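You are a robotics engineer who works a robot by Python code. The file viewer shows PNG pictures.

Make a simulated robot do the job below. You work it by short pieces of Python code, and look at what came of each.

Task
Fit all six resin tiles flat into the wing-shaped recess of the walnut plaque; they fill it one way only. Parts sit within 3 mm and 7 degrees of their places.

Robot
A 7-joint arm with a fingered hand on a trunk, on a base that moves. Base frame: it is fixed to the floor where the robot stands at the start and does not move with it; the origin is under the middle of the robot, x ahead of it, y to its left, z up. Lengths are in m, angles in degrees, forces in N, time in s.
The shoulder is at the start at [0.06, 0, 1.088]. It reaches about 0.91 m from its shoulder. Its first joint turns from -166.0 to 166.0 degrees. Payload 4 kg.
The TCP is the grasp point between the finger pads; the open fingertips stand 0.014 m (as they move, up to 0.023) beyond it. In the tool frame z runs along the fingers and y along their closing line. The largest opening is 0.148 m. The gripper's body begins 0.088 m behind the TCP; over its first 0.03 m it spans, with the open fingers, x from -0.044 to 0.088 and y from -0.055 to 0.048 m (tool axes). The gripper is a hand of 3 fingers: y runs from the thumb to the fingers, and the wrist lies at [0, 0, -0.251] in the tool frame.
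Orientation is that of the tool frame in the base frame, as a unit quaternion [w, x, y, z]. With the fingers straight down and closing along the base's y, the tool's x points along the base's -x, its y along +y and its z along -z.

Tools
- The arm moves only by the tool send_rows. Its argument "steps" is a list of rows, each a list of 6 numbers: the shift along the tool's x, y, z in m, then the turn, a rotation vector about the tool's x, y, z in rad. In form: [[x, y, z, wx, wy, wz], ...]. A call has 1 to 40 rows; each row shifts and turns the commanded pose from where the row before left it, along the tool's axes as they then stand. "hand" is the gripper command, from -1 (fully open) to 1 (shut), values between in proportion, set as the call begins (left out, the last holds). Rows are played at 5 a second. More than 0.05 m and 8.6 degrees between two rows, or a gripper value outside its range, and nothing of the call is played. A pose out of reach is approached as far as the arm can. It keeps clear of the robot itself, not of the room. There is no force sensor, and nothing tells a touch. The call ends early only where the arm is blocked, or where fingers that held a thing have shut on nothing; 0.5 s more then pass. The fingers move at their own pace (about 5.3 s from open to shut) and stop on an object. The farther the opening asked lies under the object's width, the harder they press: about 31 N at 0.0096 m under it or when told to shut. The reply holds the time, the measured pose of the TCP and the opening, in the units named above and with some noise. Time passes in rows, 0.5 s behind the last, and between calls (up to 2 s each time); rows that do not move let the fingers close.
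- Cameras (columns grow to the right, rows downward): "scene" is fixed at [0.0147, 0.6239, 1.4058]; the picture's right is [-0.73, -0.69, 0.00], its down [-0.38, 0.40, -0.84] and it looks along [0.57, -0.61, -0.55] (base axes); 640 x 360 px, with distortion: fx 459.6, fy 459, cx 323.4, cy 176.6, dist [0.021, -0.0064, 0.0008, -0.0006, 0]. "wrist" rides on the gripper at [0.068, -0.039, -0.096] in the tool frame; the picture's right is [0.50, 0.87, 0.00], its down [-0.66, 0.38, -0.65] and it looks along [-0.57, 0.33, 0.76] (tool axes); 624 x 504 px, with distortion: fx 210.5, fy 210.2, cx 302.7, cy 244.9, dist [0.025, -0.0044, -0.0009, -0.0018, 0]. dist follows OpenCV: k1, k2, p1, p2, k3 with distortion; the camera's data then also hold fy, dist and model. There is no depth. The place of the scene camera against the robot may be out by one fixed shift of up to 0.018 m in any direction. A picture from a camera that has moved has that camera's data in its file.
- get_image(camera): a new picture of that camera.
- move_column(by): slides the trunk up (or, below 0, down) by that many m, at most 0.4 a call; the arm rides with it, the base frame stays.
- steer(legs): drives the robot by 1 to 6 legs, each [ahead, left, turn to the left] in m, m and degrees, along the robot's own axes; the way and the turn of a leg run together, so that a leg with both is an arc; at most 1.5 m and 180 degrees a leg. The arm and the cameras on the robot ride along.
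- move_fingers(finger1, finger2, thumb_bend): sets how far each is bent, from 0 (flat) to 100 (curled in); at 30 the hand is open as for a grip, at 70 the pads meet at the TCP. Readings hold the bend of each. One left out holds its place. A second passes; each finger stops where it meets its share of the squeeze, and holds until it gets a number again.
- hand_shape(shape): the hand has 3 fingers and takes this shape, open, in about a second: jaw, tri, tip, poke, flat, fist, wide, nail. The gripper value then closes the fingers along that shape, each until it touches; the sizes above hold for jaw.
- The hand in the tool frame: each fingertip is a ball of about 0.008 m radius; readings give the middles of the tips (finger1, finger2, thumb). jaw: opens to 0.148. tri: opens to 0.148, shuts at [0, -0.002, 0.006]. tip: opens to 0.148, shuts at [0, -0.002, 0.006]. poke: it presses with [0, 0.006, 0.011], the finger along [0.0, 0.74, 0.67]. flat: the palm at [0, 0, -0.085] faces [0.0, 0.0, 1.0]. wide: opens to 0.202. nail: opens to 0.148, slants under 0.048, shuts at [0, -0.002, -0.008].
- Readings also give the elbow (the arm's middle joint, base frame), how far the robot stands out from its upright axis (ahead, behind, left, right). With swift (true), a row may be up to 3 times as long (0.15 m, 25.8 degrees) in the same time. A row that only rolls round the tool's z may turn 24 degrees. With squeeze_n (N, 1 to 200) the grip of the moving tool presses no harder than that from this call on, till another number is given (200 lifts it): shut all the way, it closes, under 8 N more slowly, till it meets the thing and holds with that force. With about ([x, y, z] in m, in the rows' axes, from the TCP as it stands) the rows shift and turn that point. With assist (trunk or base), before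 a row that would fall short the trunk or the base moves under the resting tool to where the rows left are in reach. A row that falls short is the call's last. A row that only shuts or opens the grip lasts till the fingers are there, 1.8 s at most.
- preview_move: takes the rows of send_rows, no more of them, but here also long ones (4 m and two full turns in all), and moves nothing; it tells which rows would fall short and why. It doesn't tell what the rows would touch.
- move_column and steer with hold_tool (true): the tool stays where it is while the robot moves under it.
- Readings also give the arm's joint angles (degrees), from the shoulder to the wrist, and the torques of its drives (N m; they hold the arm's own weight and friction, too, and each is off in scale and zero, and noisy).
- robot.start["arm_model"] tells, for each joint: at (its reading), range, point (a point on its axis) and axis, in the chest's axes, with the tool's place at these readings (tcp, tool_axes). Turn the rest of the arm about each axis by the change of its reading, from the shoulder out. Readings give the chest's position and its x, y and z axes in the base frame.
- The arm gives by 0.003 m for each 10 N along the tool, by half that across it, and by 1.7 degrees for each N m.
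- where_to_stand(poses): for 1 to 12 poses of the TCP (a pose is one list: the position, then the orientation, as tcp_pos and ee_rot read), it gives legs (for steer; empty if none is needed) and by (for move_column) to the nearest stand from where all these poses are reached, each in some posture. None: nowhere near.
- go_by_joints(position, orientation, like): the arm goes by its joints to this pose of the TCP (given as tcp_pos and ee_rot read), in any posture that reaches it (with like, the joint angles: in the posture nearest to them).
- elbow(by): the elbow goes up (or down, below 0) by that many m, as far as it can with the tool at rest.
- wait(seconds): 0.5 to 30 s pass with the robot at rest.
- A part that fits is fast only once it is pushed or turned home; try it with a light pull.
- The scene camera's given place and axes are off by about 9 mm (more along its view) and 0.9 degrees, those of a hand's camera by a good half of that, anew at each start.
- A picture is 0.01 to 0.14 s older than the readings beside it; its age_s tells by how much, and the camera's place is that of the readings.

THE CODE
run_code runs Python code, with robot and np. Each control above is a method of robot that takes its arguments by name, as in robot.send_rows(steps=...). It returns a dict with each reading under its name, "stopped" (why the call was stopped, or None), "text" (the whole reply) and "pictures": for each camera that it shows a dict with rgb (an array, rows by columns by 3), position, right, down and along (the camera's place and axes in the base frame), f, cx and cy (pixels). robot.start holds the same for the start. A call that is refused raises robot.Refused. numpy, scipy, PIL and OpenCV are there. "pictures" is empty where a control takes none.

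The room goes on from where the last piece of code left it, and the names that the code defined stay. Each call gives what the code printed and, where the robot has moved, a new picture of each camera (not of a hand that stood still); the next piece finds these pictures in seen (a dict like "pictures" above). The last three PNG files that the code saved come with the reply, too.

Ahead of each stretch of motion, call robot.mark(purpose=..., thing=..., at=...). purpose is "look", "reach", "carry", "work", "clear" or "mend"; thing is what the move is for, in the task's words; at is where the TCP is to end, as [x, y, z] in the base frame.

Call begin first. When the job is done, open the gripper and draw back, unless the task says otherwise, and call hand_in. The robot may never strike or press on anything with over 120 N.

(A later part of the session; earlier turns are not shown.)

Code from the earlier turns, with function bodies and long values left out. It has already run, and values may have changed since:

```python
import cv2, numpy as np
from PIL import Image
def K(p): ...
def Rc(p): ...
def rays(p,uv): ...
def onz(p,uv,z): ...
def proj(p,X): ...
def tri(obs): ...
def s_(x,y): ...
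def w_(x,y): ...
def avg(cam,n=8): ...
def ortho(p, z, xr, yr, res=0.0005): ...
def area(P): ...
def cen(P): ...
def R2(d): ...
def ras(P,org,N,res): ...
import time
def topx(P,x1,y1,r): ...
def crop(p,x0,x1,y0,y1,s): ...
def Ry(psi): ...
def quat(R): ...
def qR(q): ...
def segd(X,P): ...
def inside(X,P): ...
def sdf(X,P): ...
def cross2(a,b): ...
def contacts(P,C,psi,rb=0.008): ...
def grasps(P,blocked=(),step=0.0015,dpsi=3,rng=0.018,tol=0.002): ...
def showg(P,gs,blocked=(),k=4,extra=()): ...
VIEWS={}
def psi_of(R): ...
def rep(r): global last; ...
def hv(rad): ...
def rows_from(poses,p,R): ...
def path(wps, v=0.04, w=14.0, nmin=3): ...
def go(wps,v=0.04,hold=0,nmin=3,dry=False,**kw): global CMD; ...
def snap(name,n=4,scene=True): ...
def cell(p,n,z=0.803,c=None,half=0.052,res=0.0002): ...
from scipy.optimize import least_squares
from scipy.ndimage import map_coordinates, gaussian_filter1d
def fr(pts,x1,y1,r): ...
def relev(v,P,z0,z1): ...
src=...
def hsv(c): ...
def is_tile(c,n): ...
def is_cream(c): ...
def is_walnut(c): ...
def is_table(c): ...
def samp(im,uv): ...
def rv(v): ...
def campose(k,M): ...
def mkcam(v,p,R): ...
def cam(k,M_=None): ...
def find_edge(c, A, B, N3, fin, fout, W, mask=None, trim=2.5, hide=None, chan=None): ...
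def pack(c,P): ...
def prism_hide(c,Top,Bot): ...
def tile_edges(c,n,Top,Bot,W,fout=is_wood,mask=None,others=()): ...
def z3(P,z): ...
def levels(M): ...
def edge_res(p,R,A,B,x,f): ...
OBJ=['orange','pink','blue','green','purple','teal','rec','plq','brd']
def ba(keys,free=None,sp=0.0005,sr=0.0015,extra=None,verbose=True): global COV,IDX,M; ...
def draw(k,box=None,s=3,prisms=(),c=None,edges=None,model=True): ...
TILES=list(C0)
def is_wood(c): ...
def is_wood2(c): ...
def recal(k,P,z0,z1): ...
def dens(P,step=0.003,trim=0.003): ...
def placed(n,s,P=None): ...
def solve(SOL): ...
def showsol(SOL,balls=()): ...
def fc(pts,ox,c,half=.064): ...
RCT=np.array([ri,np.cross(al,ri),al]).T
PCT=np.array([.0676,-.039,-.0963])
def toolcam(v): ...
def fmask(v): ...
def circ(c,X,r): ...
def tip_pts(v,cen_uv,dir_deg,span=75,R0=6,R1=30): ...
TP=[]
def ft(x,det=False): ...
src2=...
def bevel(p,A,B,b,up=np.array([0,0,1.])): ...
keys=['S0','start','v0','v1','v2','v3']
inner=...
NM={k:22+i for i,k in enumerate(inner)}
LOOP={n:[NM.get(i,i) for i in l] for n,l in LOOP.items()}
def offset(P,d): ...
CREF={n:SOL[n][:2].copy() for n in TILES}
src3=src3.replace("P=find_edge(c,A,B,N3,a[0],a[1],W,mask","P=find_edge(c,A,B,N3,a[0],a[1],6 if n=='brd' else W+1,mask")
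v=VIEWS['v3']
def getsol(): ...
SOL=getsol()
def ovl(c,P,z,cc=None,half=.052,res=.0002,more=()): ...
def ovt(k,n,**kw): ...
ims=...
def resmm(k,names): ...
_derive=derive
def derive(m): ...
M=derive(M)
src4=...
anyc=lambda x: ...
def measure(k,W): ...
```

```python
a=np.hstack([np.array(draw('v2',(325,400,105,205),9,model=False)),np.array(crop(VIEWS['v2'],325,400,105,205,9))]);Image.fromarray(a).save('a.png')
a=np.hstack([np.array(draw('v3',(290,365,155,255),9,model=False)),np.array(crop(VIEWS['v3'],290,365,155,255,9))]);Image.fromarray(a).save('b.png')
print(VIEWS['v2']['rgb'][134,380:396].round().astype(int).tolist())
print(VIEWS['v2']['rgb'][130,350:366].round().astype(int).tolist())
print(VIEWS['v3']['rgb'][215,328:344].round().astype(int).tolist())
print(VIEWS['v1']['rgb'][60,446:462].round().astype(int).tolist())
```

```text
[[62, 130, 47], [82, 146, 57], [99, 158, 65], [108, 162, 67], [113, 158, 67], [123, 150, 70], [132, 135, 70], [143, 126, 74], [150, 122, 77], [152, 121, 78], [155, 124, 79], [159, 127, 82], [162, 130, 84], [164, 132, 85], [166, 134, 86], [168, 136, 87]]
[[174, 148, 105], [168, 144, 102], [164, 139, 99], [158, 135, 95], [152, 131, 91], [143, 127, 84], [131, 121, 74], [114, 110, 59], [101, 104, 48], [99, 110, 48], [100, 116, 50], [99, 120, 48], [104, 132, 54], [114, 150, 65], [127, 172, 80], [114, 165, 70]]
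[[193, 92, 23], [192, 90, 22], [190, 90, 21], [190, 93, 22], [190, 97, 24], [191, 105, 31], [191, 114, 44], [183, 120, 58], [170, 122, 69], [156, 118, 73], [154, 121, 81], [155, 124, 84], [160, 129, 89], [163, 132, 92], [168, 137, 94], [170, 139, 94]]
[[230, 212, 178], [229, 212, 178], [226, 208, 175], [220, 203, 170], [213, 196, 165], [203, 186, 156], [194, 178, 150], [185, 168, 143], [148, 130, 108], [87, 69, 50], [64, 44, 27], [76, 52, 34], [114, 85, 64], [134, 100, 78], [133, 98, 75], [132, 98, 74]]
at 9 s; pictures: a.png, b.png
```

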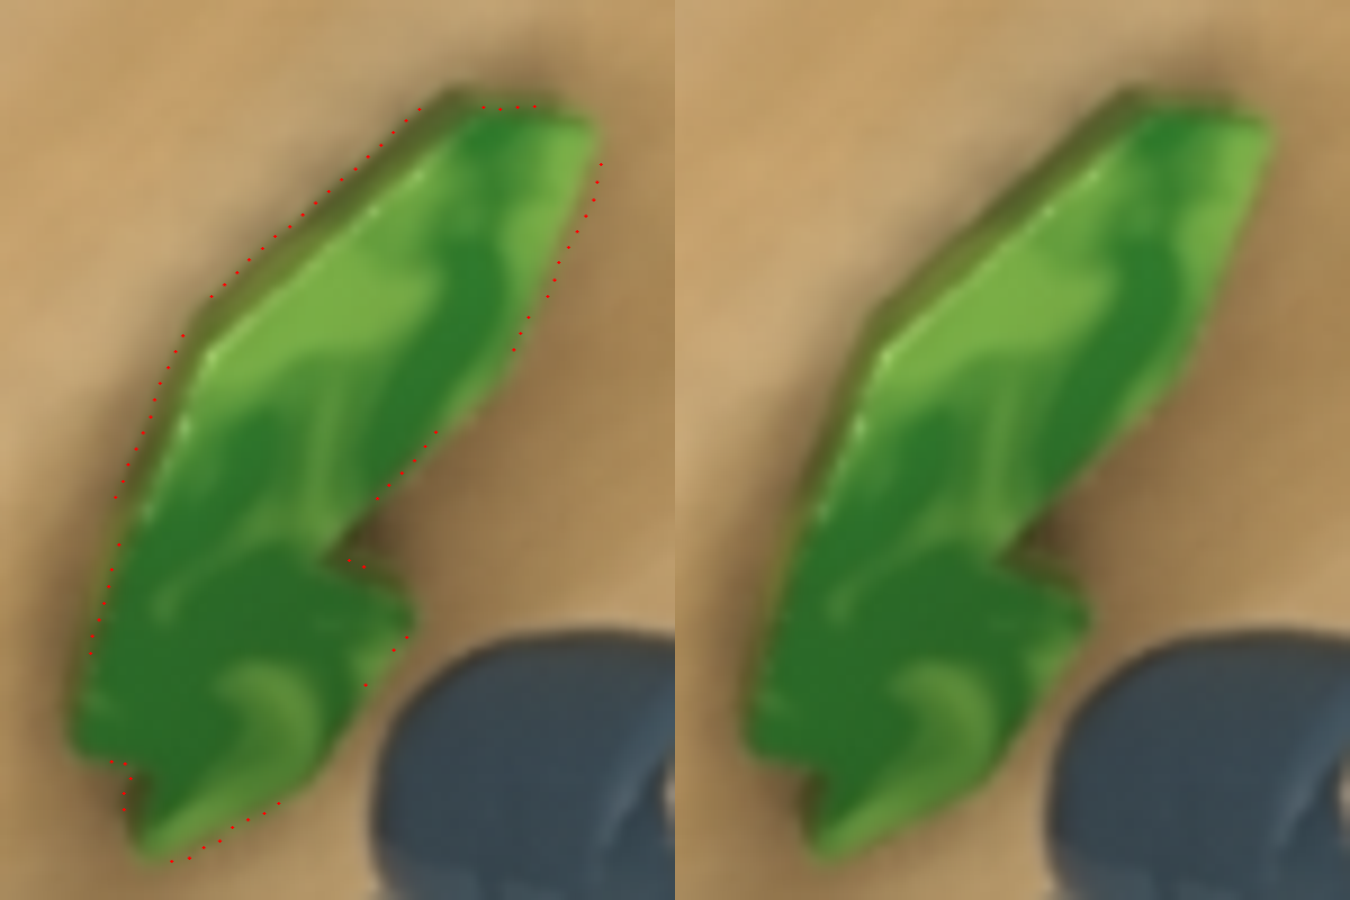

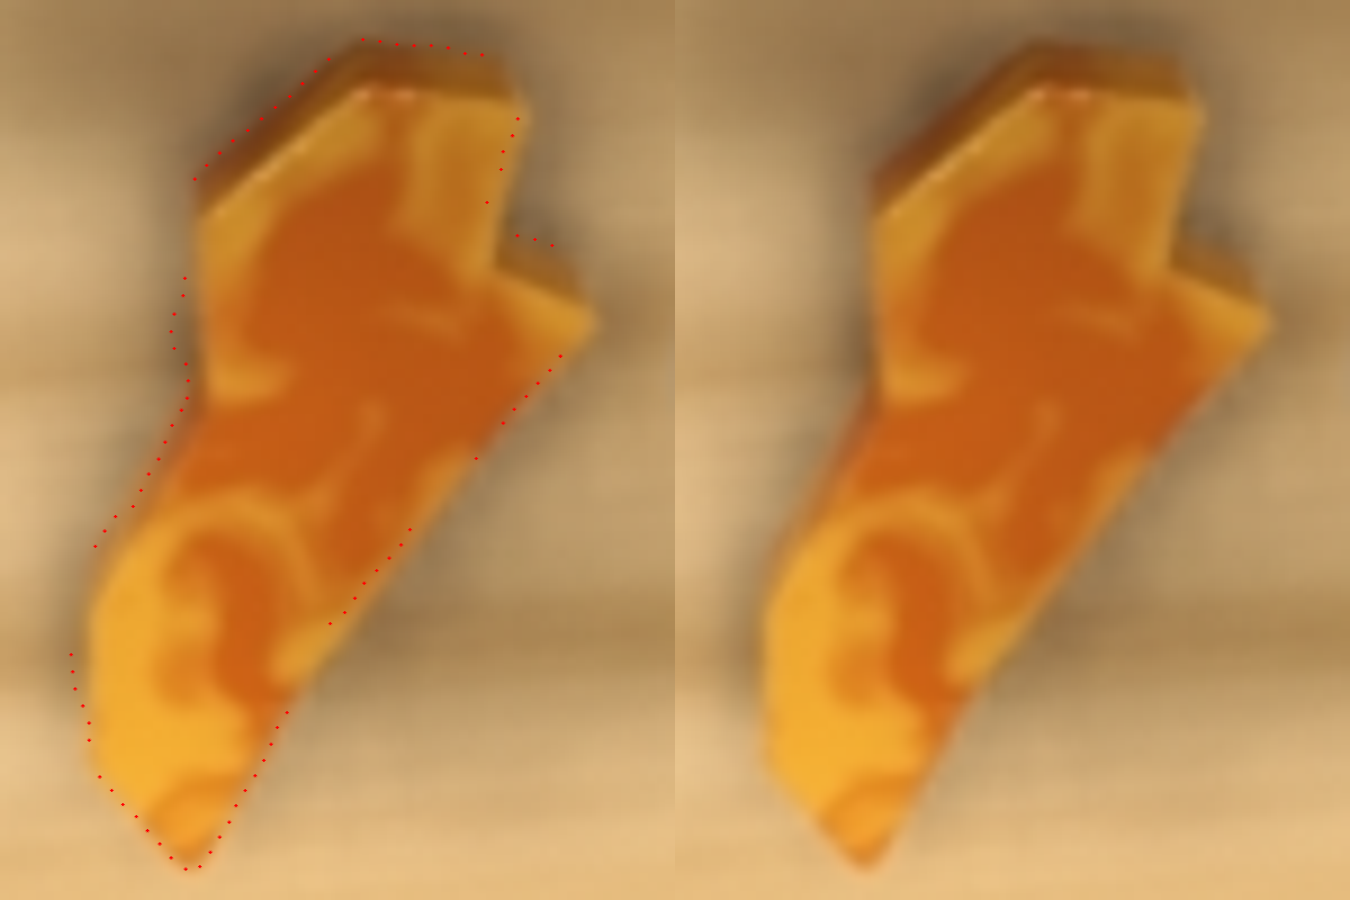

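```python
YCC=np.array([[.299,.587,.114],[-.169,-.331,.5],[.5,-.419,-.081]])*np.array([1,1.5,1.5])[:,None]
s_fe=src[src.index('def find_edge'):src.index('def pack')].replace("G=g@np.array(chan)","G=np.linalg.norm(g@YCC.T,axis=-1) if chan is None else g@np.array(chan)")
exec(s_fe)
def tile_edges(c,n,Top,Bot,W,fout=None,mask=None,others=(),strict=False):
    fout=fout or is_wood
    hs=[prism_hide(c,Top,Bot)]+list(others);hide=lambda uv:np.any([h(uv) for h in hs],0);up=Top[0]-Bot[0];up/=np.linalg.norm(up);out=[]
    for i in range(len(Top)):
        j=(i+1)%len(Top);N3=np.cross(up,Top[j]-Top[i]);N3/=np.linalg.norm(N3)
        front=(c['position']-Top[i])@N3>0;L=Bot if front else Top
        a,b,d=proj(c,[Top[i],Top[j],Bot[i]]);wpx=abs(cross2(b-a,d-a))/np.linalg.norm(b-a)
        if front and 0.6<wpx<2.5: continue
        P=find_edge(c,L[i],L[j],N3,(lambda x:is_tile(x,n)) if (mask is None or strict) else (lambda x:x.min(1)<185),fout,min(W,max(1,wpx/2)) if front and wpx>2 else W,mask,hide=hide)
        if P is not None: out.append((n,i,0 if front else 1,P))
    return out
for ROB in(16,9,4):
    for k in keys: measure(k,(2.5 if k in('v1','v2','v3') else 1.2))
    ba(keys,verbose=(ROB==4))
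for k in('v1','v2','v3'): resmm(k,TILES+['rim'])
```

```text
he [  1.32   3.01   2.09 -13.03  -3.49  -2.75] +- [0.91 2.28 2.62 1.43 1.22 1.48]
sc [-17.72   0.15   7.59   5.43   8.09   8.71] +- [2.36 3.39 2.71 1.8  2.03 1.68]
z [797.16  12.78 816.22   4.3 ] +- [3.38 0.32 3.37 0.19]
bev [0.59 0.62] +- [0.34 0.37]
gap [ 0.52 -0.04  0.22] +- [0.12 0.2  0.13]
bias [-0.12  0.06 -0.19  0.08 -0.06  0.03 -0.26 -0.07]
S0 100 med 0.043 rms 0.08 [0.]
start 49 med 0.051 rms 0.07 [-0.   0.2 -0.4  0.1  0.4  0.2]
v0 93 med 0.041 rms 0.08 [ 0.2  0.2 -0.1  0.3 -0.2  0.2]
v1 105 med 0.043 rms 0.16 [-0.2 -0.5 -0.4  1.4 -0.1  0. ]
v2 115 med 0.05 rms 0.11 [ 0.3  0.1  0.3 -1.9 -0.6 -0. ]
v3 55 med 0.042 rms 0.13 [-0.4  0.2  0.3 -0.6  1.2 -0.2]
v1 orange 
v1 pink 
v1 blue 0t:-0.4(14) 1b:-0.6(23) 2b:-0.5(18)
v1 green 4b:-0.6(13) 5b:-0.6(32) 6t:-0.3(4) 7t:-0.9(26) 8t:-1.1(6)
v1 purple 1b:-0.5(18) 7t:-0.6(6) 8t:-0.3(13) 9t:-0.6(18)
v1 teal 0t:-0.4(15) 1t:-0.4(11) 2b:-0.5(8) 4b:-0.5(15) 5b:-0.5(19) 7t:-0.5(13) 8t:-0.7(2) 9t:-0.7(7) 10t:-0.4(6)
v1 rim 14r:0.1(15) 15r:-0.1(71) 16r:-0.1(52)
v2 orange 
v2 pink 
v2 blue 0t:-0.4(26) 1b:-0.2(27) 2b:-0.3(34) 3b:-0.3(42) 5t:-0.3(13) 7t:-0.4(25) 8t:-0.3(19) 9t:-0.3(49)
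v2 green 0t:-0.4(18) 1b:-0.2(4) 2t:-0.4(5) 3b:-0.1(7) 4b:-0.3(23) 5b:-0.3(35) 6b:-0.2(4) 7t:-0.3(25) 8t:-0.3(24) 9b:0.2(4) 10t:-0.3(10)
v2 purple 0t:-0.6(5) 1t:-0.4(16) 3b:-0.3(22) 4b:-0.3(20) 5t:-0.2(17) 6t:-0.4(13) 8t:-0.4(12) 9t:-0.4(11)
v2 teal 0t:-0.3(13) 1t:-0.6(12) 3t:-0.8(4) 4b:-0.3(9) 5b:-0.5(17) 6b:-0.4(12) 7t:-0.8(6) 9t:-0.6(3)
v2 rim 6r:-0.0(17) 7r:0.4(13) 8r:-0.1(22) 9r:0.0(26) 11r:-0.0(27) 12r:0.2(27) 14r:0.1(52) 15r:0.1(63) 16r:-0.0(40) 17r:-0.1(7)
v3 orange 0t:-0.4(14) 1t:-0.1(13) 2b:-0.5(20) 3t:-0.1(15) 4b:-0.2(20) 5b:-0.3(14) 6t:-0.3(13) 7b:-0.3(9) 8t:-0.4(12) 9t:-0.4(34) 10t:-0.4(20)
v3 pink 0t:-0.2(25) 1t:-0.2(32) 2t:-0.2(4)
v3 blue 0t:-0.6(11) 1t:-0.6(13) 2t:-0.2(8) 4b:-0.5(2) 5b:-0.6(4) 6b:-0.6(8) 7b:-0.4(5) 8b:-0.4(4) 9t:-0.3(14)
v3 green 
v3 purple 0t:-0.6(7) 1t:-0.5(11)
v3 teal 
v3 rim
at 9 s; pictures: none, as the robot has not moved
```

```python
import itertools
def allgrasps(n,step=0.001,dpsi=2,rng=0.024,ptp=0.005):
    P=M['Q_'+n];c0=cen(P);g=np.arange(-rng,rng+1e-6,step);C=c0+np.array([(a,b) for a in g for b in g]);C=C[sdf(C,P)<0.002];out=[]
    e=np.roll(P,-1,0)-P;e/=np.linalg.norm(e,axis=1)[:,None];e0=np.roll(e,1,0);turn=-np.degrees(np.arctan2(cross2(e0,e),(e0*e).sum(1)))
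    for psi in np.arange(0,120,dpsi):
        o=contacts(P,C,psi);r=np.array([k[0] for k in o]).T;ang=np.array([k[3] for k in o]).T
        ok=(np.ptp(r,axis=1)<ptp)&(r.min(1)>0.012)&(np.abs(ang).max(1)<66)
        if not ok.any(): continue
        X=np.stack([k[4][ok] for k in o],1);Cp=np.stack([k[1][ok] for k in o],1);U=np.array([k[5] for k in o]);m=ok.sum()
        dc=np.linalg.norm(Cp[:,:,None]-P,axis=-1);corner=(np.clip(1-dc/0.004,0,1)*np.clip(turn,0,70)).max((1,2))
        com=np.array([-sdf(c0,t)[0] for t in Cp])
        cl=np.array([np.minimum(sdf(X,M['Q_'+b]),sdf(X+.003*U,M['Q_'+b])).reshape(m,3).min(1)-.008 if b!=n else np.ones(m) for b in TILES]).T
        A=np.abs(ang[ok]);cost=0.7*A.max(1)+.3*A.mean(1)+.5*corner+.3*np.abs(ang[ok].sum(1))+1500*np.ptp(r[ok],axis=1)+2500*np.clip(.006-com,0,1)
        for j in range(m): out.append(dict(cost=cost[j],c=C[ok][j],psi=psi,r=r[ok][j],ang=ang[ok][j],com=com[j],cls=cl[j],X=X[j]))
    out.sort(key=lambda d:d['cost']);return out
t0=time.time();AG={n:allgrasps(n) for n in TILES};print(time.time()-t0,{n:len(a) for n,a in AG.items()})
def best(n,done,k=1,clr=0.0015):
    idx=[TILES.index(b) for b in done];keep=[]
    for d in AG[n]:
        cl=min([d['cls'][i] for i in idx]+[.02])
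        if cl>clr and all(abs((d['psi']-q['psi']+60)%120-60)>12 or np.linalg.norm(d['c']-q['c'])>0.008 for q in keep):
            keep.append({**d,'cl':cl})
            if len(keep)==k:break
    return keep
memo={};R=[]
for od in itertools.permutations(TILES):
    cs=[]
    for i,n in enumerate(od):
        key=(n,frozenset(od[:i]))
        if key not in memo:
            b=best(n,od[:i]);memo[key]=min(b[0]['cost'] if b else 999,AG[n][0]['cost']+80)
        cs.append(memo[key])
    R.append((np.sum(np.array(cs)**1.5),od,np.round(cs)))
R.sort(key=lambda x:x[0])
for r in R[:6]+[r for r in R if r[1][0]=='orange'][:6]+[r for r in R if r[1][0]=='pink'][:4]: print(round(r[0]),r[1],r[2])
```

```text
21.46257448196411 {'orange': 958, 'pink': 1850, 'blue': 1645, 'green': 2033, 'purple': 1488, 'teal': 1672}
3892 ('purple', 'pink', 'orange', 'teal', 'blue', 'green') [ 39.  51.  61.  37. 102. 134.]
3892 ('purple', 'pink', 'orange', 'teal', 'green', 'blue') [ 39.  51.  61.  37. 134. 102.]
3903 ('purple', 'pink', 'teal', 'blue', 'green', 'orange') [ 39.  51.  33. 102.  54. 141.]
3903 ('purple', 'pink', 'teal', 'green', 'orange', 'blue') [ 39.  51.  33.  54. 141. 102.]
3903 ('purple', 'pink', 'teal', 'green', 'blue', 'orange') [ 39.  51.  33.  54. 102. 141.]
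3903 ('purple', 'teal', 'pink', 'blue', 'green', 'orange') [ 39.  33.  51. 102.  54. 141.]
4015 ('orange', 'teal', 'blue', 'purple', 'pink', 'green') [ 61.  37.  48.  47. 108. 134.]
4015 ('orange', 'teal', 'blue', 'green', 'purple', 'pink') [ 61.  37.  48. 134.  47. 108.]
4015 ('orange', 'teal', 'blue', 'purple', 'green', 'pink') [ 61.  37.  48.  47. 134. 108.]
4015 ('orange', 'teal', 'green', 'blue', 'purple', 'pink') [ 61.  37. 134.  48.  47. 108.]
4399 ('orange', 'green', 'teal', 'blue', 'purple', 'pink') [ 61. 134.  72.  48.  47. 108.]
4640 ('orange', 'purple', 'teal', 'blue', 'green', 'pink') [ 61.  39.  37. 102. 134. 108.]
4727 ('pink', 'orange', 'purple', 'teal', 'blue', 'green') [ 28.  61. 119.  37. 102. 134.]
4727 ('pink', 'orange', 'purple', 'teal', 'green', 'blue') [ 28.  61. 119.  37. 134. 102.]
4727 ('pink', 'orange', 'teal', 'blue', 'green', 'purple') [ 28.  61.  37. 102. 134. 119.]
4727 ('pink', 'orange', 'teal', 'green', 'blue', 'purple') [ 28.  61.  37. 134. 102. 119.]
at 9 s; pictures: none, as the robot has not moved
```

```python
def allgrasps(n,step=0.0015,dpsi=3,rng=0.03,ptp=0.022):
    P=M['Q_'+n];c0=cen(P);g=np.arange(-rng,rng+1e-6,step);C=c0+np.array([(a,b) for a in g for b in g]);C=C[sdf(C,P)<0.002];out=[]
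    e=np.roll(P,-1,0)-P;e/=np.linalg.norm(e,axis=1)[:,None];e0=np.roll(e,1,0);turn=-np.degrees(np.arctan2(cross2(e0,e),(e0*e).sum(1)))
    for psi in np.arange(0,120,dpsi):
        o=contacts(P,C,psi);r=np.array([k[0] for k in o]).T;ang=np.array([k[3] for k in o]).T
        ok=(np.ptp(r,axis=1)<ptp)&(r.min(1)>0.014)&(np.abs(ang).max(1)<66)
        if not ok.any(): continue
        X=np.stack([k[4][ok] for k in o],1);Cp=np.stack([k[1][ok] for k in o],1);U=np.array([k[5] for k in o]);m=ok.sum()
        dc=np.linalg.norm(Cp[:,:,None]-P,axis=-1);corner=(np.clip(1-dc/0.005,0,1)*np.clip(turn,0,70)).max((1,2))
        E=np.roll(Cp,-1,1)-Cp;com=(-cross2(E,c0-Cp)/np.linalg.norm(E,axis=-1)).min(1)
        cl=np.array([np.minimum(sdf(X,M['Q_'+b]),sdf(X+.003*U,M['Q_'+b])).reshape(m,3).min(1)-.008 if b!=n else np.ones(m) for b in TILES]).T
        A=np.abs(ang[ok]);cost=0.7*A.max(1)+.3*A.mean(1)+.5*corner+.3*np.abs(ang[ok].sum(1))+600*np.ptp(r[ok],axis=1)+2000*np.clip(.006-com,0,1)
        for j in range(m): out.append(dict(cost=cost[j],c=C[ok][j],psi=psi,r=r[ok][j],ang=ang[ok][j],com=com[j],cls=cl[j],X=X[j]))
    out.sort(key=lambda d:d['cost']);return out
AG0=AG;AG={n:allgrasps(n) for n in TILES};print({n:len(a) for n,a in AG.items()})
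memo={};R=[]
for od in itertools.permutations(TILES):
    cs=[]
    for i,n in enumerate(od):
        key=(n,frozenset(od[:i]))
        if key not in memo:
            b=best(n,od[:i]);memo[key]=min(b[0]['cost'] if b else 999,AG[n][0]['cost']+80)
        cs.append(memo[key])
    R.append((np.sum(np.array(cs)**1.5),od,np.round(cs)))
R.sort(key=lambda x:x[0])
for r in R[:4]+[r for r in R if r[1][0]=='orange'][:8]+[r for r in R if r[1][0]=='pink'][:3]: print(round(r[0]),r[1],r[2])
rows=[]
for n,done in[('orange',[]),('green',['orange']),('teal',['orange','green']),('pink',['orange','green','teal'])]:
    print(n);rows.append(showg(M['Q_'+n],best(n,done,4),[M['Q_'+b] for b in done],extra=[M['rim']]))
Image.fromarray(np.vstack(rows)).save('a.png')
```

```text
{'orange': 7655, 'pink': 9885, 'blue': 10145, 'green': 10130, 'purple': 9437, 'teal': 9735}
3126 ('pink', 'green', 'purple', 'teal', 'orange', 'blue') [ 24.  39.  40.  30. 120. 102.]
3126 ('pink', 'green', 'purple', 'teal', 'blue', 'orange') [ 24.  39.  40.  30. 102. 120.]
3126 ('pink', 'green', 'teal', 'orange', 'purple', 'blue') [ 24.  39.  30. 120.  40. 102.]
3126 ('pink', 'green', 'teal', 'purple', 'orange', 'blue') [ 24.  39.  30.  40. 120. 102.]
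3172 ('orange', 'pink', 'purple', 'teal', 'blue', 'green') [ 40.  24.  40.  37. 102. 119.]
3172 ('orange', 'pink', 'purple', 'teal', 'green', 'blue') [ 40.  24.  40.  37. 119. 102.]
3172 ('orange', 'pink', 'teal', 'green', 'purple', 'blue') [ 40.  24.  37. 119.  40. 102.]
3172 ('orange', 'pink', 'teal', 'purple', 'blue', 'green') [ 40.  24.  37.  40. 102. 119.]
3172 ('orange', 'pink', 'teal', 'purple', 'green', 'blue') [ 40.  24.  37.  40. 119. 102.]
3178 ('orange', 'green', 'teal', 'blue', 'purple', 'pink') [ 40.  93.  61.  37.  41. 104.]
3195 ('orange', 'blue', 'purple', 'teal', 'pink', 'green') [ 40.  22.  41.  36. 104. 119.]
3195 ('orange', 'blue', 'purple', 'teal', 'green', 'pink') [ 40.  22.  41.  36. 119. 104.]
3126 ('pink', 'green', 'purple', 'teal', 'orange', 'blue') [ 24.  39.  40.  30. 120. 102.]
3126 ('pink', 'green', 'purple', 'teal', 'blue', 'orange') [ 24.  39.  40.  30. 102. 120.]
3126 ('pink', 'green', 'teal', 'orange', 'purple', 'blue') [ 24.  39.  30. 120.  40. 102.]
orange
40.4 [ 0.6708 -0.1016] 78 [36.4 37.3 16.7] [-29.   3.  30.] 6.9 20.0
47.1 [ 0.6618 -0.1196] 111 [29.8 50.3 28.6] [-36.  36.  -3.] 6.4 20.0
50.0 [ 0.6678 -0.1091] 72 [28.9 43.8 24.1] [-23.   9.  36.] 7.1 20.0
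50.7 [ 0.6603 -0.1106] 114 [37.9 46.2 27.4] [-39.  33.  -6.] 10.3 20.0
green
93.1 [ 0.602  -0.1098] 30 [14.2 34.1 27.3] [ 8. -2. -3.] -13.1 2.6
100.1 [ 0.6035 -0.1008] 27 [17.1 25.6 33.7] [11.  1. 20.] -13.0 4.1
120.4 [ 0.599  -0.0963] 9 [14.8 25.6 34. ] [ 29.  19. -56.] -14.5 1.9
126.1 [ 0.6065 -0.0933] 18 [22.1 17.9 39.5] [20. 10. 29.] -12.7 2.6
teal
60.6 [ 0.5818 -0.0721] 6 [25.4 44.8 26.4] [12.  4. 21.] 0.9 1.7
67.1 [ 0.5863 -0.0631] 102 [38.8 29.9 40.2] [ -8. -18.  28.] 6.8 8.6
75.6 [ 0.5773 -0.0646] 12 [19.  38.8 34.6] [ 6. 21. 15.] -4.8 1.6
77.1 [ 0.5953 -0.0646] 102 [35.7 31.5 33.5] [ 45. -57.  28.] 9.1 2.0
pink
72.8 [ 0.6395 -0.0189] 57 [35.5 18.1 39.5] [10. 20. 32.] -0.1 1.6
89.1 [ 0.647  -0.0249] 45 [40.3 29.4 39.3] [22. 32. 55.] 5.8 1.8
107.7 [ 0.6575 -0.0309] 36 [49.2 33.6 30.2] [ 31. -38.  64.] 7.0 1.8
139.3 [ 0.6545 -0.0219] 39 [51.1 29.4 30.2] [28.  7. 61.] 1.0 5.1
at 9 s; pictures: a.png
```

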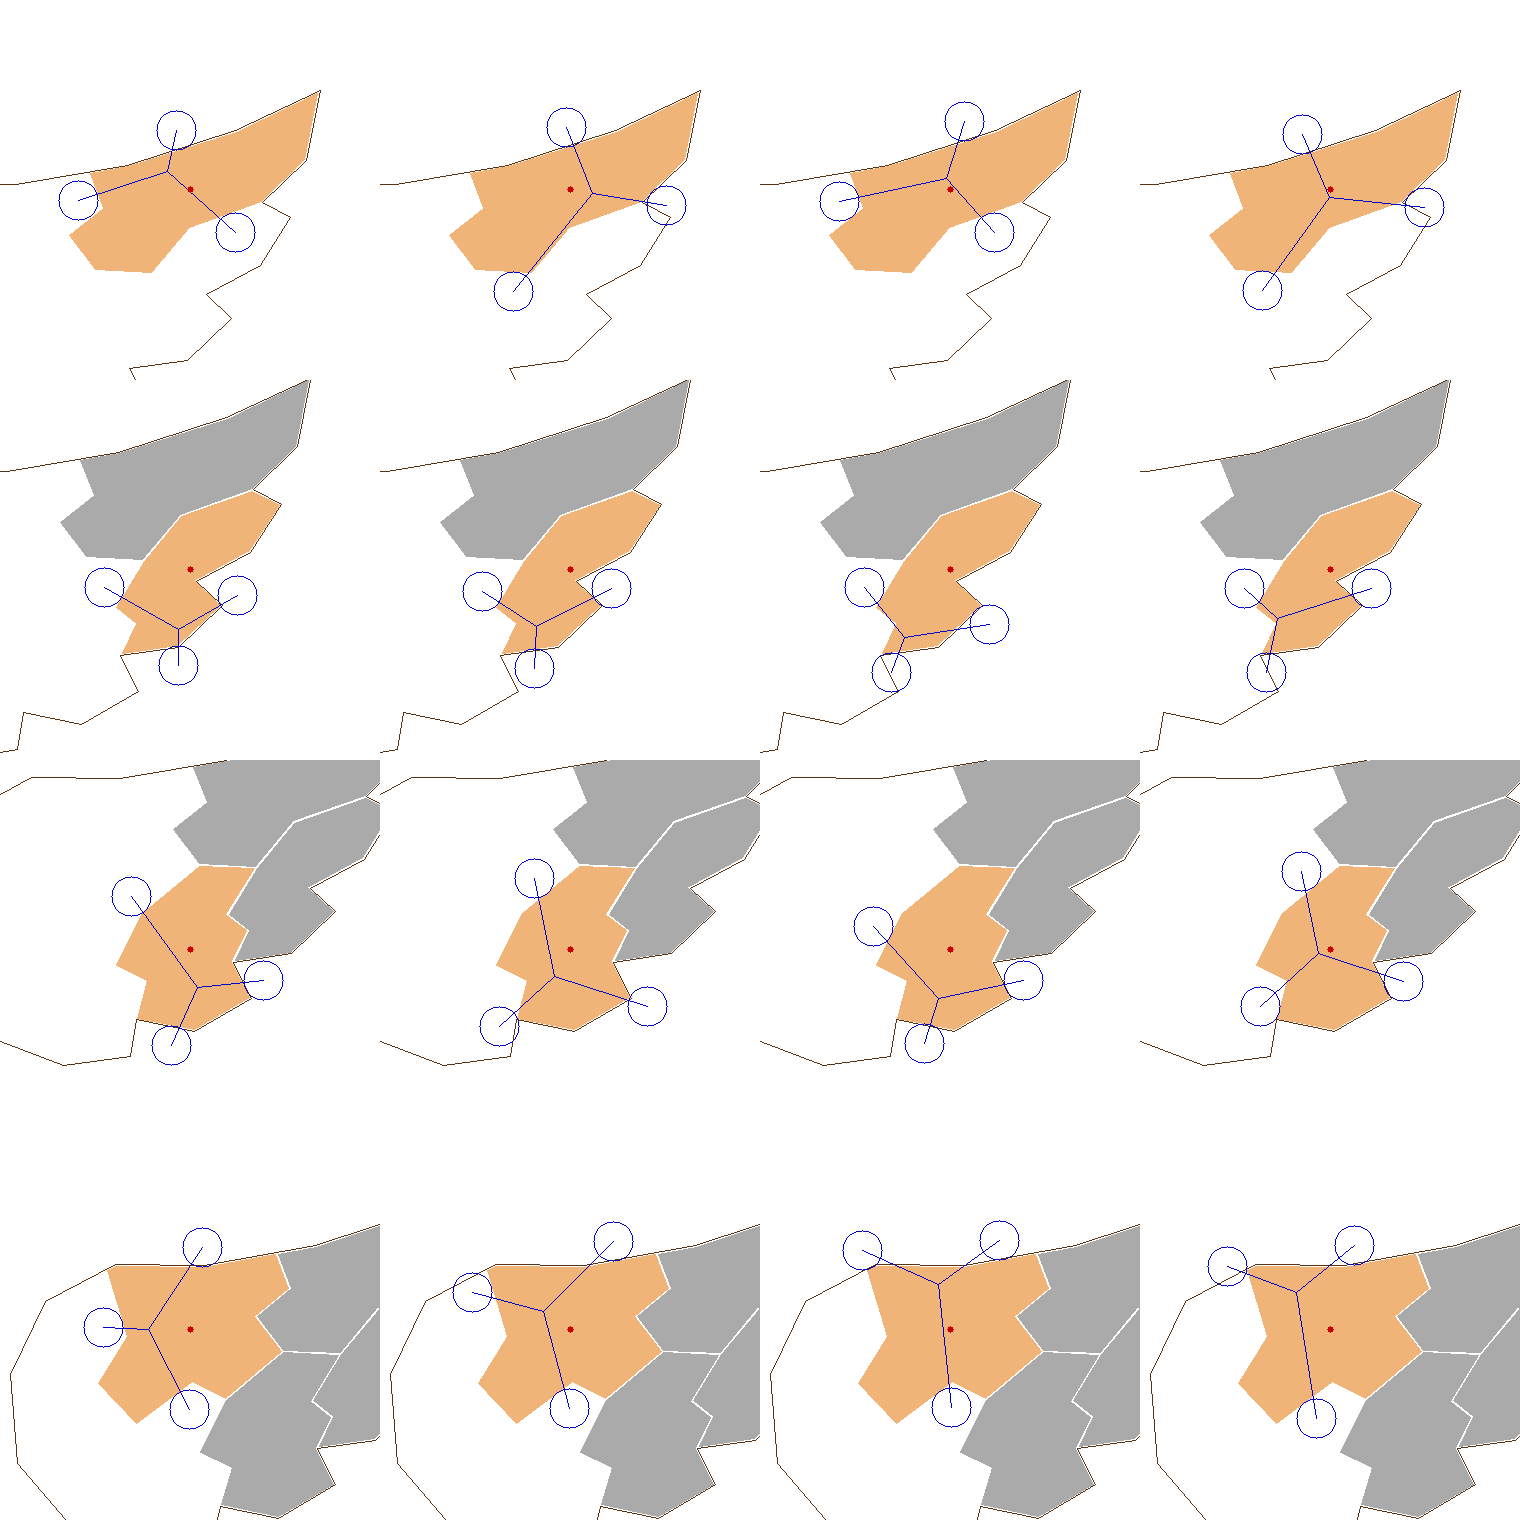

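```python
TP=[t for t in TP if not(t[0]=='start' and t[1]==1)]
for fixr in(0,1):
    r=least_squares(lambda x:np.r_[ft(x),100*fixr*x[4]],[0,0,0,8,0.],loss='soft_l1',f_scale=.2);print(r.x.round(2),[(float(e.mean().round(2)),float(e.std().round(2))) for e in ft(r.x,True)])
print('he in tool',(RCT@M['he'][:3]*1e3).round(2))
def toolpose(k):
    p,R=campose(k,M);h=M['he'];Rt=R@(RCT@rv(h[3:])).T;return p-Rt@(PCT+RCT@h[:3]),Rt
ims=[]
for k in('v1','v2','v3'):
    v=VIEWS[k];c=cam('S0');c['rgb']=v['scene']['rgb'];p,R=toolpose(k);print(k,p.round(4),v['read']['tcp_pos'])
    u=proj(c,p+R@[0,0,-.13])[0].astype(int);x0=u[0]-50;y0=max(0,u[1]-115)
    pr=[(circ(c,p+R@t,.008),circ(c,p+R@t,.0003)) for t in np.array(v['read']['fingertips'])]+[(circ(c,p+R@[0,0,-.251],.045),circ(c,p+R@[0,0,-.251],.001))]
    ims.append(np.array(draw('S0',(x0,x0+110,y0,y0+220),5,pr,c=c,edges=[],model=False)))
Image.fromarray(np.hstack(ims)).save('a.png')
```

```text
[-1.51  2.37  5.84  9.12  1.98] [(-0.01, 0.12), (0.05, 0.22), (0.1, 0.14), (-0.06, 0.15), (-0.01, 0.22)]
[-3.13  3.27  7.78  8.55  0.  ] [(-0.22, 0.32), (-0.17, 0.39), (-0.1, 0.29), (0.13, 0.21), (0.19, 0.29)]
he in tool [-2.49  2.97 -0.39]
v1 [ 0.6691 -0.0739  0.911 ] [0.6682, -0.075, 0.91]
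v2 [0.7056 0.11   0.9158] [0.7045, 0.1088, 0.9152]
v3 [0.5787 0.3695 0.9044] [0.5769, 0.3698, 0.9053]
at 9 s; pictures: a.png
```

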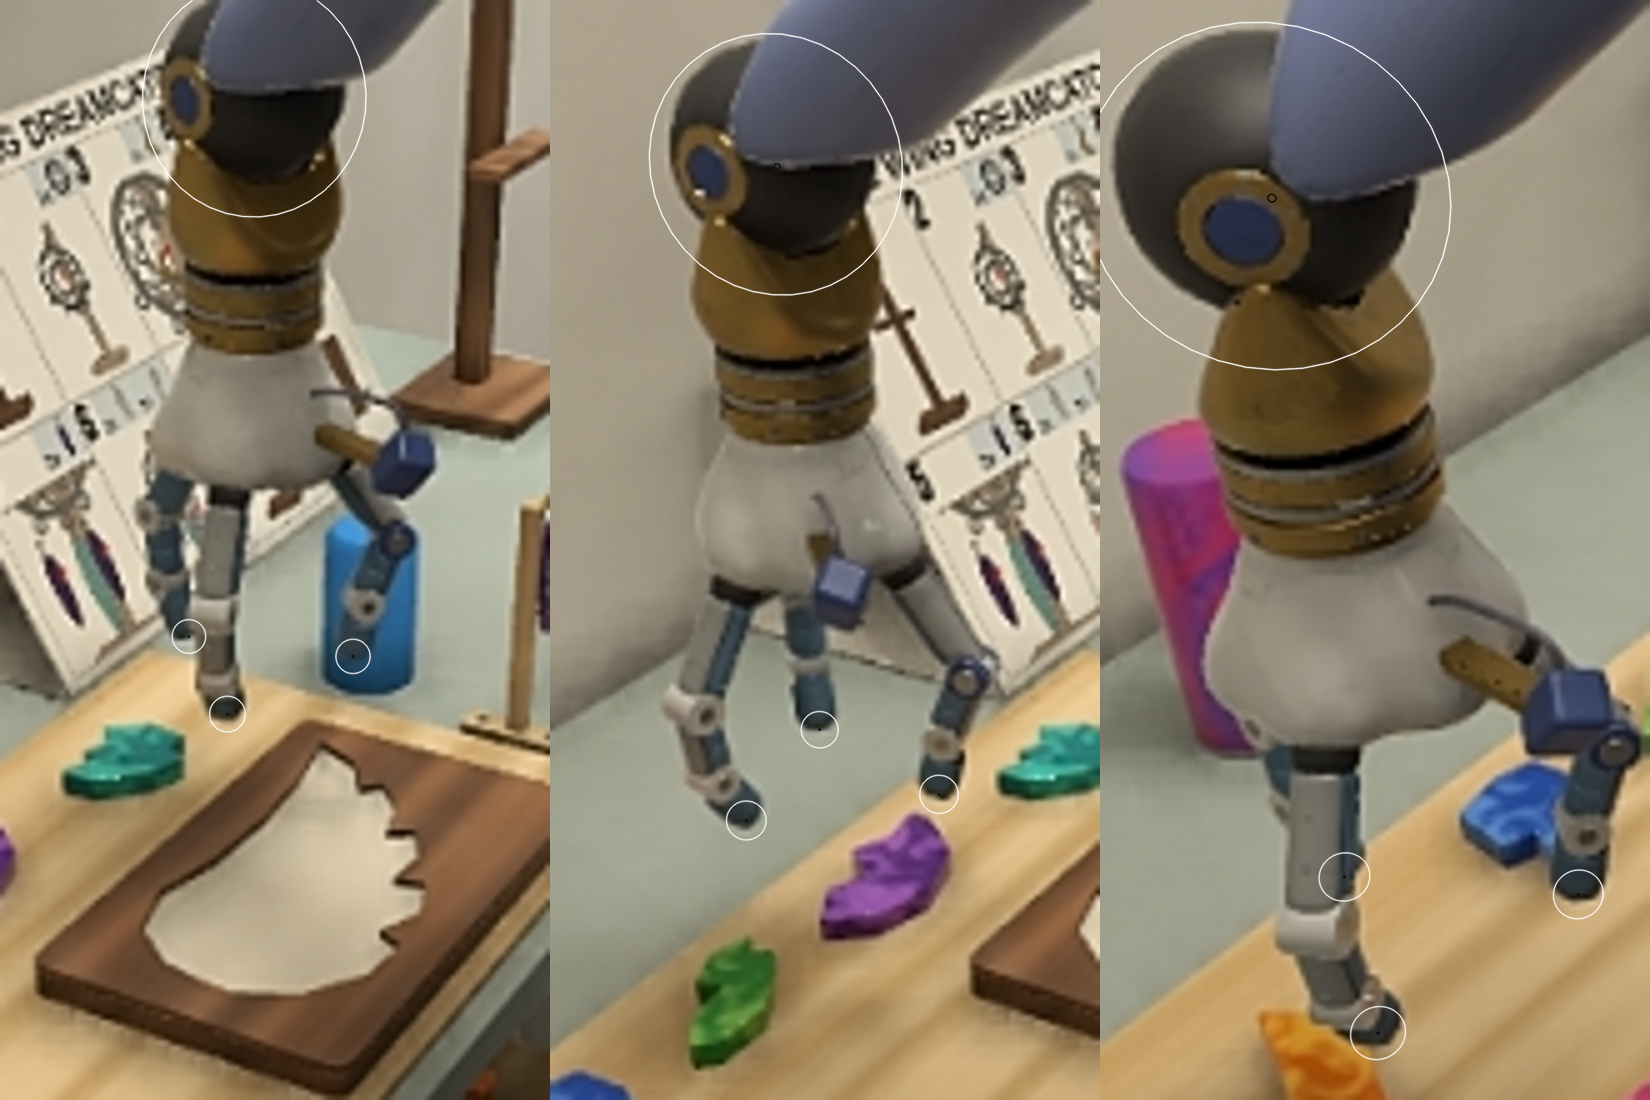

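```python
WB=[];ims=[]
for k,secs in[('v2',[(160,250),(15,35)]),('v3',[(115,265),(5,30)]),('v1',[(185,240),(5,30)])]:
    v=VIEWS[k];c=cam('S0');c['rgb']=v['scene']['rgb'];p,R=toolpose(k);X=p+R@[0,0,-.258];u0=proj(c,X)[0];ring=proj(c,circ(c,X,.0375));ra=np.degrees(np.arctan2(*(ring-u0).T[::-1]))%360
    a=np.concatenate([np.arange(s,e,5) for s,e in secs]);r0=np.interp(a,ra,np.linalg.norm(ring-u0,axis=1),period=360);n=np.c_[np.cos(np.radians(a)),np.sin(np.radians(a))];ss=np.arange(-4,4,.125)
    pr=samp(c['rgb'].astype(np.float32),u0+(r0[:,None]+ss)[...,None]*n[:,None]).mean(-1);g=gaussian_filter1d(pr,4,axis=1,order=1)
    P=u0+n*(r0+ss[g.argmax(1)])[:,None];WB.append((k,rays(c,P)@Rc(c)))
    x0=int(u0[0])-45;y0=max(0,int(u0[1])-45);ims.append(np.array(draw('S0',(x0,x0+90,y0,y0+90),5,c=c,edges=[(0,0,0,np.repeat(P,2,0))],model=False)))
Image.fromarray(np.hstack(ims)).save('a.png')
def toolpose(k,m=None):
    m=M if m is None else m
    p,R=campose(k,m);h=m['he'];Rt=R@(RCT@rv(h[3:])).T;return p-Rt@(PCT+RCT@h[:3]),Rt
def wb_res(m):
    ps,Rs=campose('S0',m);o=[]
    for k,d in WB:
        p,R=toolpose(k,m);q=(p+R@[0,0,-.2507]-ps)@Rs;o.append(np.sqrt(q@q-(d@q)**2))
    o=np.concatenate(o);r=(o-o.mean())/0.001
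    return np.sign(r)*np.sqrt(np.log1p(r*r))
ba(keys,extra=wb_res);print('he in tool',(RCT@M['he'][:3]*1e3).round(2),wb_res(M).round(1))
def best(n,done,k=1,clr=0.0015,A=None,key=None):
    idx=[TILES.index(b) for b in done];keep=[];L=(A or AG)[n]
    for d in (sorted(L,key=key) if key else L):
        cl=min([d['cls'][i] for i in idx]+[.02])
        if cl>clr and all(abs((d['psi']-q['psi']+60)%120-60)>12 or np.linalg.norm(d['c']-q['c'])>0.008 for q in keep):
            keep.append({**d,'cl':cl})
            if len(keep)==k:break
    return keep
gs=best('orange',[],4,A=AG0,key=lambda d:d['cost']-1800*max(0,.006-d['com']))
Image.fromarray(showg(M['Q_orange'],gs,extra=[M['rim']])).save('b.png')
```

```text
he [  1.31  -0.88   6.58 -13.14  -3.64  -2.42] +- [0.58 0.66 0.86 1.4  1.13 1.41]
sc [-18.47   6.55  11.45   6.73   8.79   9.63] +- [1.63 1.29 1.6  1.59 1.72 1.49]
z [791.28  12.73 810.29   4.28] +- [1.   0.32 0.96 0.19]
bev [0.57 0.61] +- [0.34 0.37]
gap [ 0.52 -0.04  0.22] +- [0.12 0.2  0.13]
bias [-0.11  0.06 -0.19  0.09 -0.06  0.02 -0.25 -0.04]
S0 100 med 0.041 rms 0.08 [0.]
start 49 med 0.049 rms 0.07 [-0.1  0.3 -0.4  0.1  0.4  0.4]
v0 93 med 0.041 rms 0.08 [ 0.2  0.3 -0.1  0.2 -0.1  0.3]
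v1 105 med 0.044 rms 0.16 [-0.2 -0.5 -0.3  1.3 -0.1  0.1]
v2 115 med 0.052 rms 0.11 [ 0.4  0.1  0.2 -2.3 -0.4 -0.1]
v3 55 med 0.034 rms 0.14 [-0.5  0.1  0.3 -0.2  1.  -0.3]
he in tool [-2.49  2.95  5.55] [ 0.4  0.1  0.6  0.2 -0.1 -0.2  0.1 -0.6 -0.2 -0.1  0.   0.3 -0.  -0.3
 -0.2  0.2  0.3 -0.1 -0.4  1.3 -0.1 -0.4 -0.1 -0.1 -0.   0.  -0.1 -0.
 -0.1 -0.  -0.1 -0.1 -0.2 -0.5 -0.3 -0.4 -0.2 -0.1  0.   0.1 -0.  -0.4
 -0.3 -0.1  0.2  0.   0.2 -0.1  0.1 -0.   0.4  0.   0.2 -0.1 -0.3 -0.1
 -0.1  0.6  1.6  0.1 -0.1 -0.2 -0.6 -0.3  0.  -0.1 -0.  -0.6 -0.1  0.1
  0.2 -0.3 -0.4]
67.8 [ 0.6513 -0.0866] 94 [28.9 31.1 29.3] [-14.   4.  14.] -14.3 20.0
76.8 [ 0.6663 -0.1306] 0 [27.8 28.2 27.8] [ 49. -12. -45.] -5.4 20.0
75.2 [ 0.6613 -0.0946] 66 [29.3 28.6 28.6] [ 14. -57.  42.] -3.3 20.0
60.6 [ 0.6543 -0.1096] 0 [36.6 33.4 36.6] [ 27. -12. -45.] 6.6 20.0
at 9 s; pictures: a.png, b.png
```

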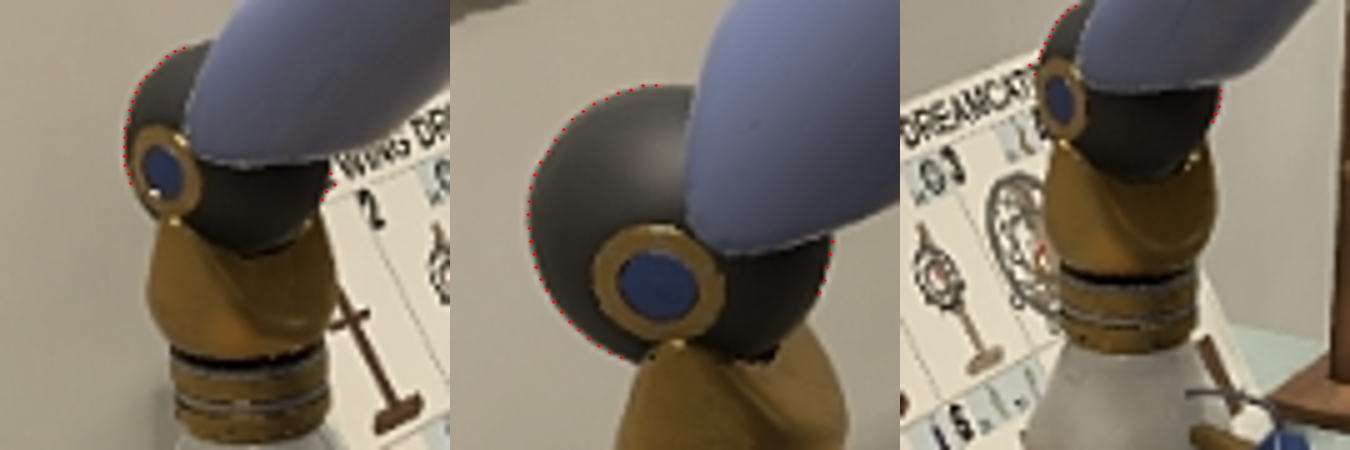

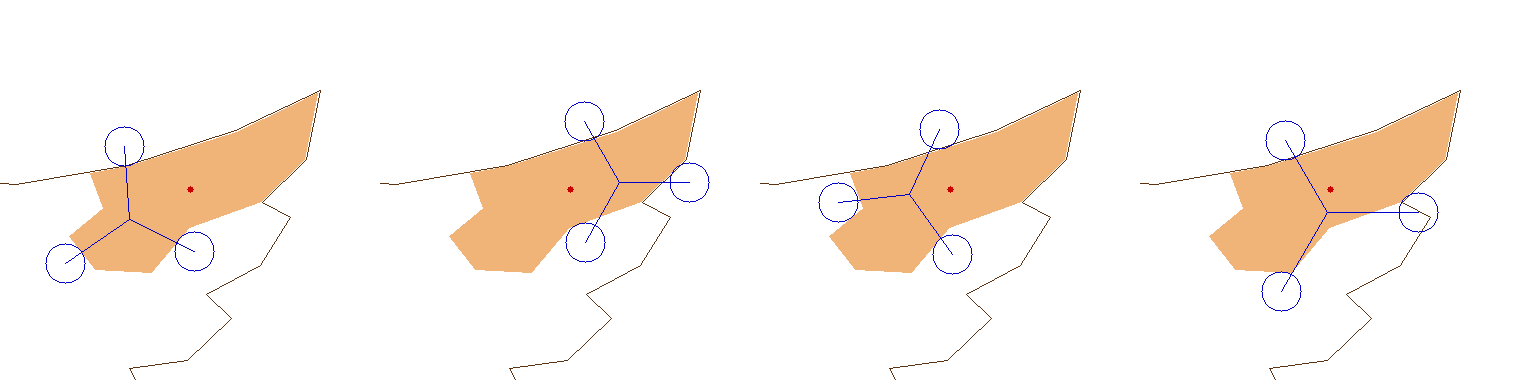

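```python
def ginfo(n,c,psi,P=None):
    P=M['Q_'+n] if P is None else P;o=contacts(P,c,psi);Cp=np.array([k[1][0] for k in o])
    return dict(cost=0,c=np.array(c),psi=psi,r=np.array([k[0][0] for k in o]),ang=np.array([k[3][0] for k in o]),com=-sdf(cen(P),Cp)[0],cl=0,X=np.array([k[4][0] for k in o]))
def to_table(n,c,psi):
    p=M['p_'+n];a=p[2]*1e3;return (np.array(c)-CREF[n])@R2(-a).T+p[:2],psi-a
Q=M['Q_orange'];notch=offset(Q,0.008)[7]
def ff(x):
    c=notch-x[0]*1e-3*np.array([np.cos(np.radians(150+x[1])),np.sin(np.radians(150+x[1]))]);return ginfo('orange',c,x[1])
r=least_squares(lambda x:(ff(x)['r'][1:]*1e3-x[0]),[29,-54.]);g=ff(r.x)
Image.fromarray(showg(Q,[g],k=1)).save('a.png')
GR={'orange':(g['c']-cen(Q),g['psi'])}
def pickpose(n,near):
    c,psi=to_table(n,GR[n][0]+cen(M['Q_'+n]),GR[n][1]);return c,near+(psi-near+180)%360-180
c,psi=pickpose('orange',0);print(c,psi)
robot.mark(purpose='reach',thing='orange resin tile',at=[*map(float,c),0.807])
go([(c[0],c[1],0.832,psi)],v=0.025,hand=hv(g['r'].max()+0.008),squeeze_n=8)
v=snap('o1');v['mask']=fmask(v);keys.append('o1')
for W in(5,2.5):
    measure('o1',W);ba(keys,extra=wb_res,verbose=(2 if W<3 else False))
draw('o1',(100,520,0,400),3).save('b.png');resmm('o1',['orange','pink'])
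print(toolpose('o1')[0],psi_of(toolpose('o1')[1]),pickpose('orange',0))
```

```text
0 [ 0.6613 -0.0952] -54.32793125713652 [28.9 28.9 28.9] [-56.  42.  15.] -2.8 0.0
[0.60997002 0.4029431 ] -4.27764565048858
rows 6 cmd [ 0.61    0.4029  0.832  -4.2776]
t 10.5 stop None tcp [0.6088, 0.4032, 0.8314] psi -4.24 z [ 0.  0. -1.] w 0.0581 bend [54.0, 54.0, 54.0] 
 tips [[0.0326, 0.0179, 0.0061], [-0.0318, 0.0176, 0.0056], [0.0006, -0.0379, 0.0064]] 
 q [-33.6, 53.7, 15.5, 77.6, -16.0, 50.9, -32.4] tau [-0.11, -18.66, 1.66, -4.47, 0.06, -0.03, 0.02] chest [0.1408, 0.0205, 1.0882]
he [  1.33  -1.21   6.55 -13.27  -3.18  -2.14] +- [0.5  0.59 0.82 1.31 1.04 1.23]
sc [-18.74   6.62  10.69   6.53   9.08   9.71] +- [1.52 1.24 1.31 1.54 1.63 1.32]
z [791.04  12.75 810.05   4.31] +- [0.96 0.29 0.92 0.19]
bev [0.73 0.59] +- [0.33 0.35]
gap [ 0.56 -0.07  0.2 ] +- [0.12 0.19 0.13]
bias [-0.08  0.07 -0.18  0.11 -0.03  0.02 -0.24 -0.02]
v3 55 med 0.047 rms 0.15 [-0.4  0.4  0.4 -0.4  0.5 -0.7]
o1 23 med 0.046 rms 0.17 [-0.1 -0.3 -0.1  0.6  1.   0.4]
o1 orange 2b:-0.6(13) 3t:-0.7(2)
o1 pink 0t:-0.1(24) 11b:-0.2(21)
[0.61059198 0.40247341 0.83237233] -4.259957590706018 (array([0.60992665, 0.40336311]), np.float64(-4.315104696073718))
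at 10 s; pictures: scene, wrist, a.png, b.png
```

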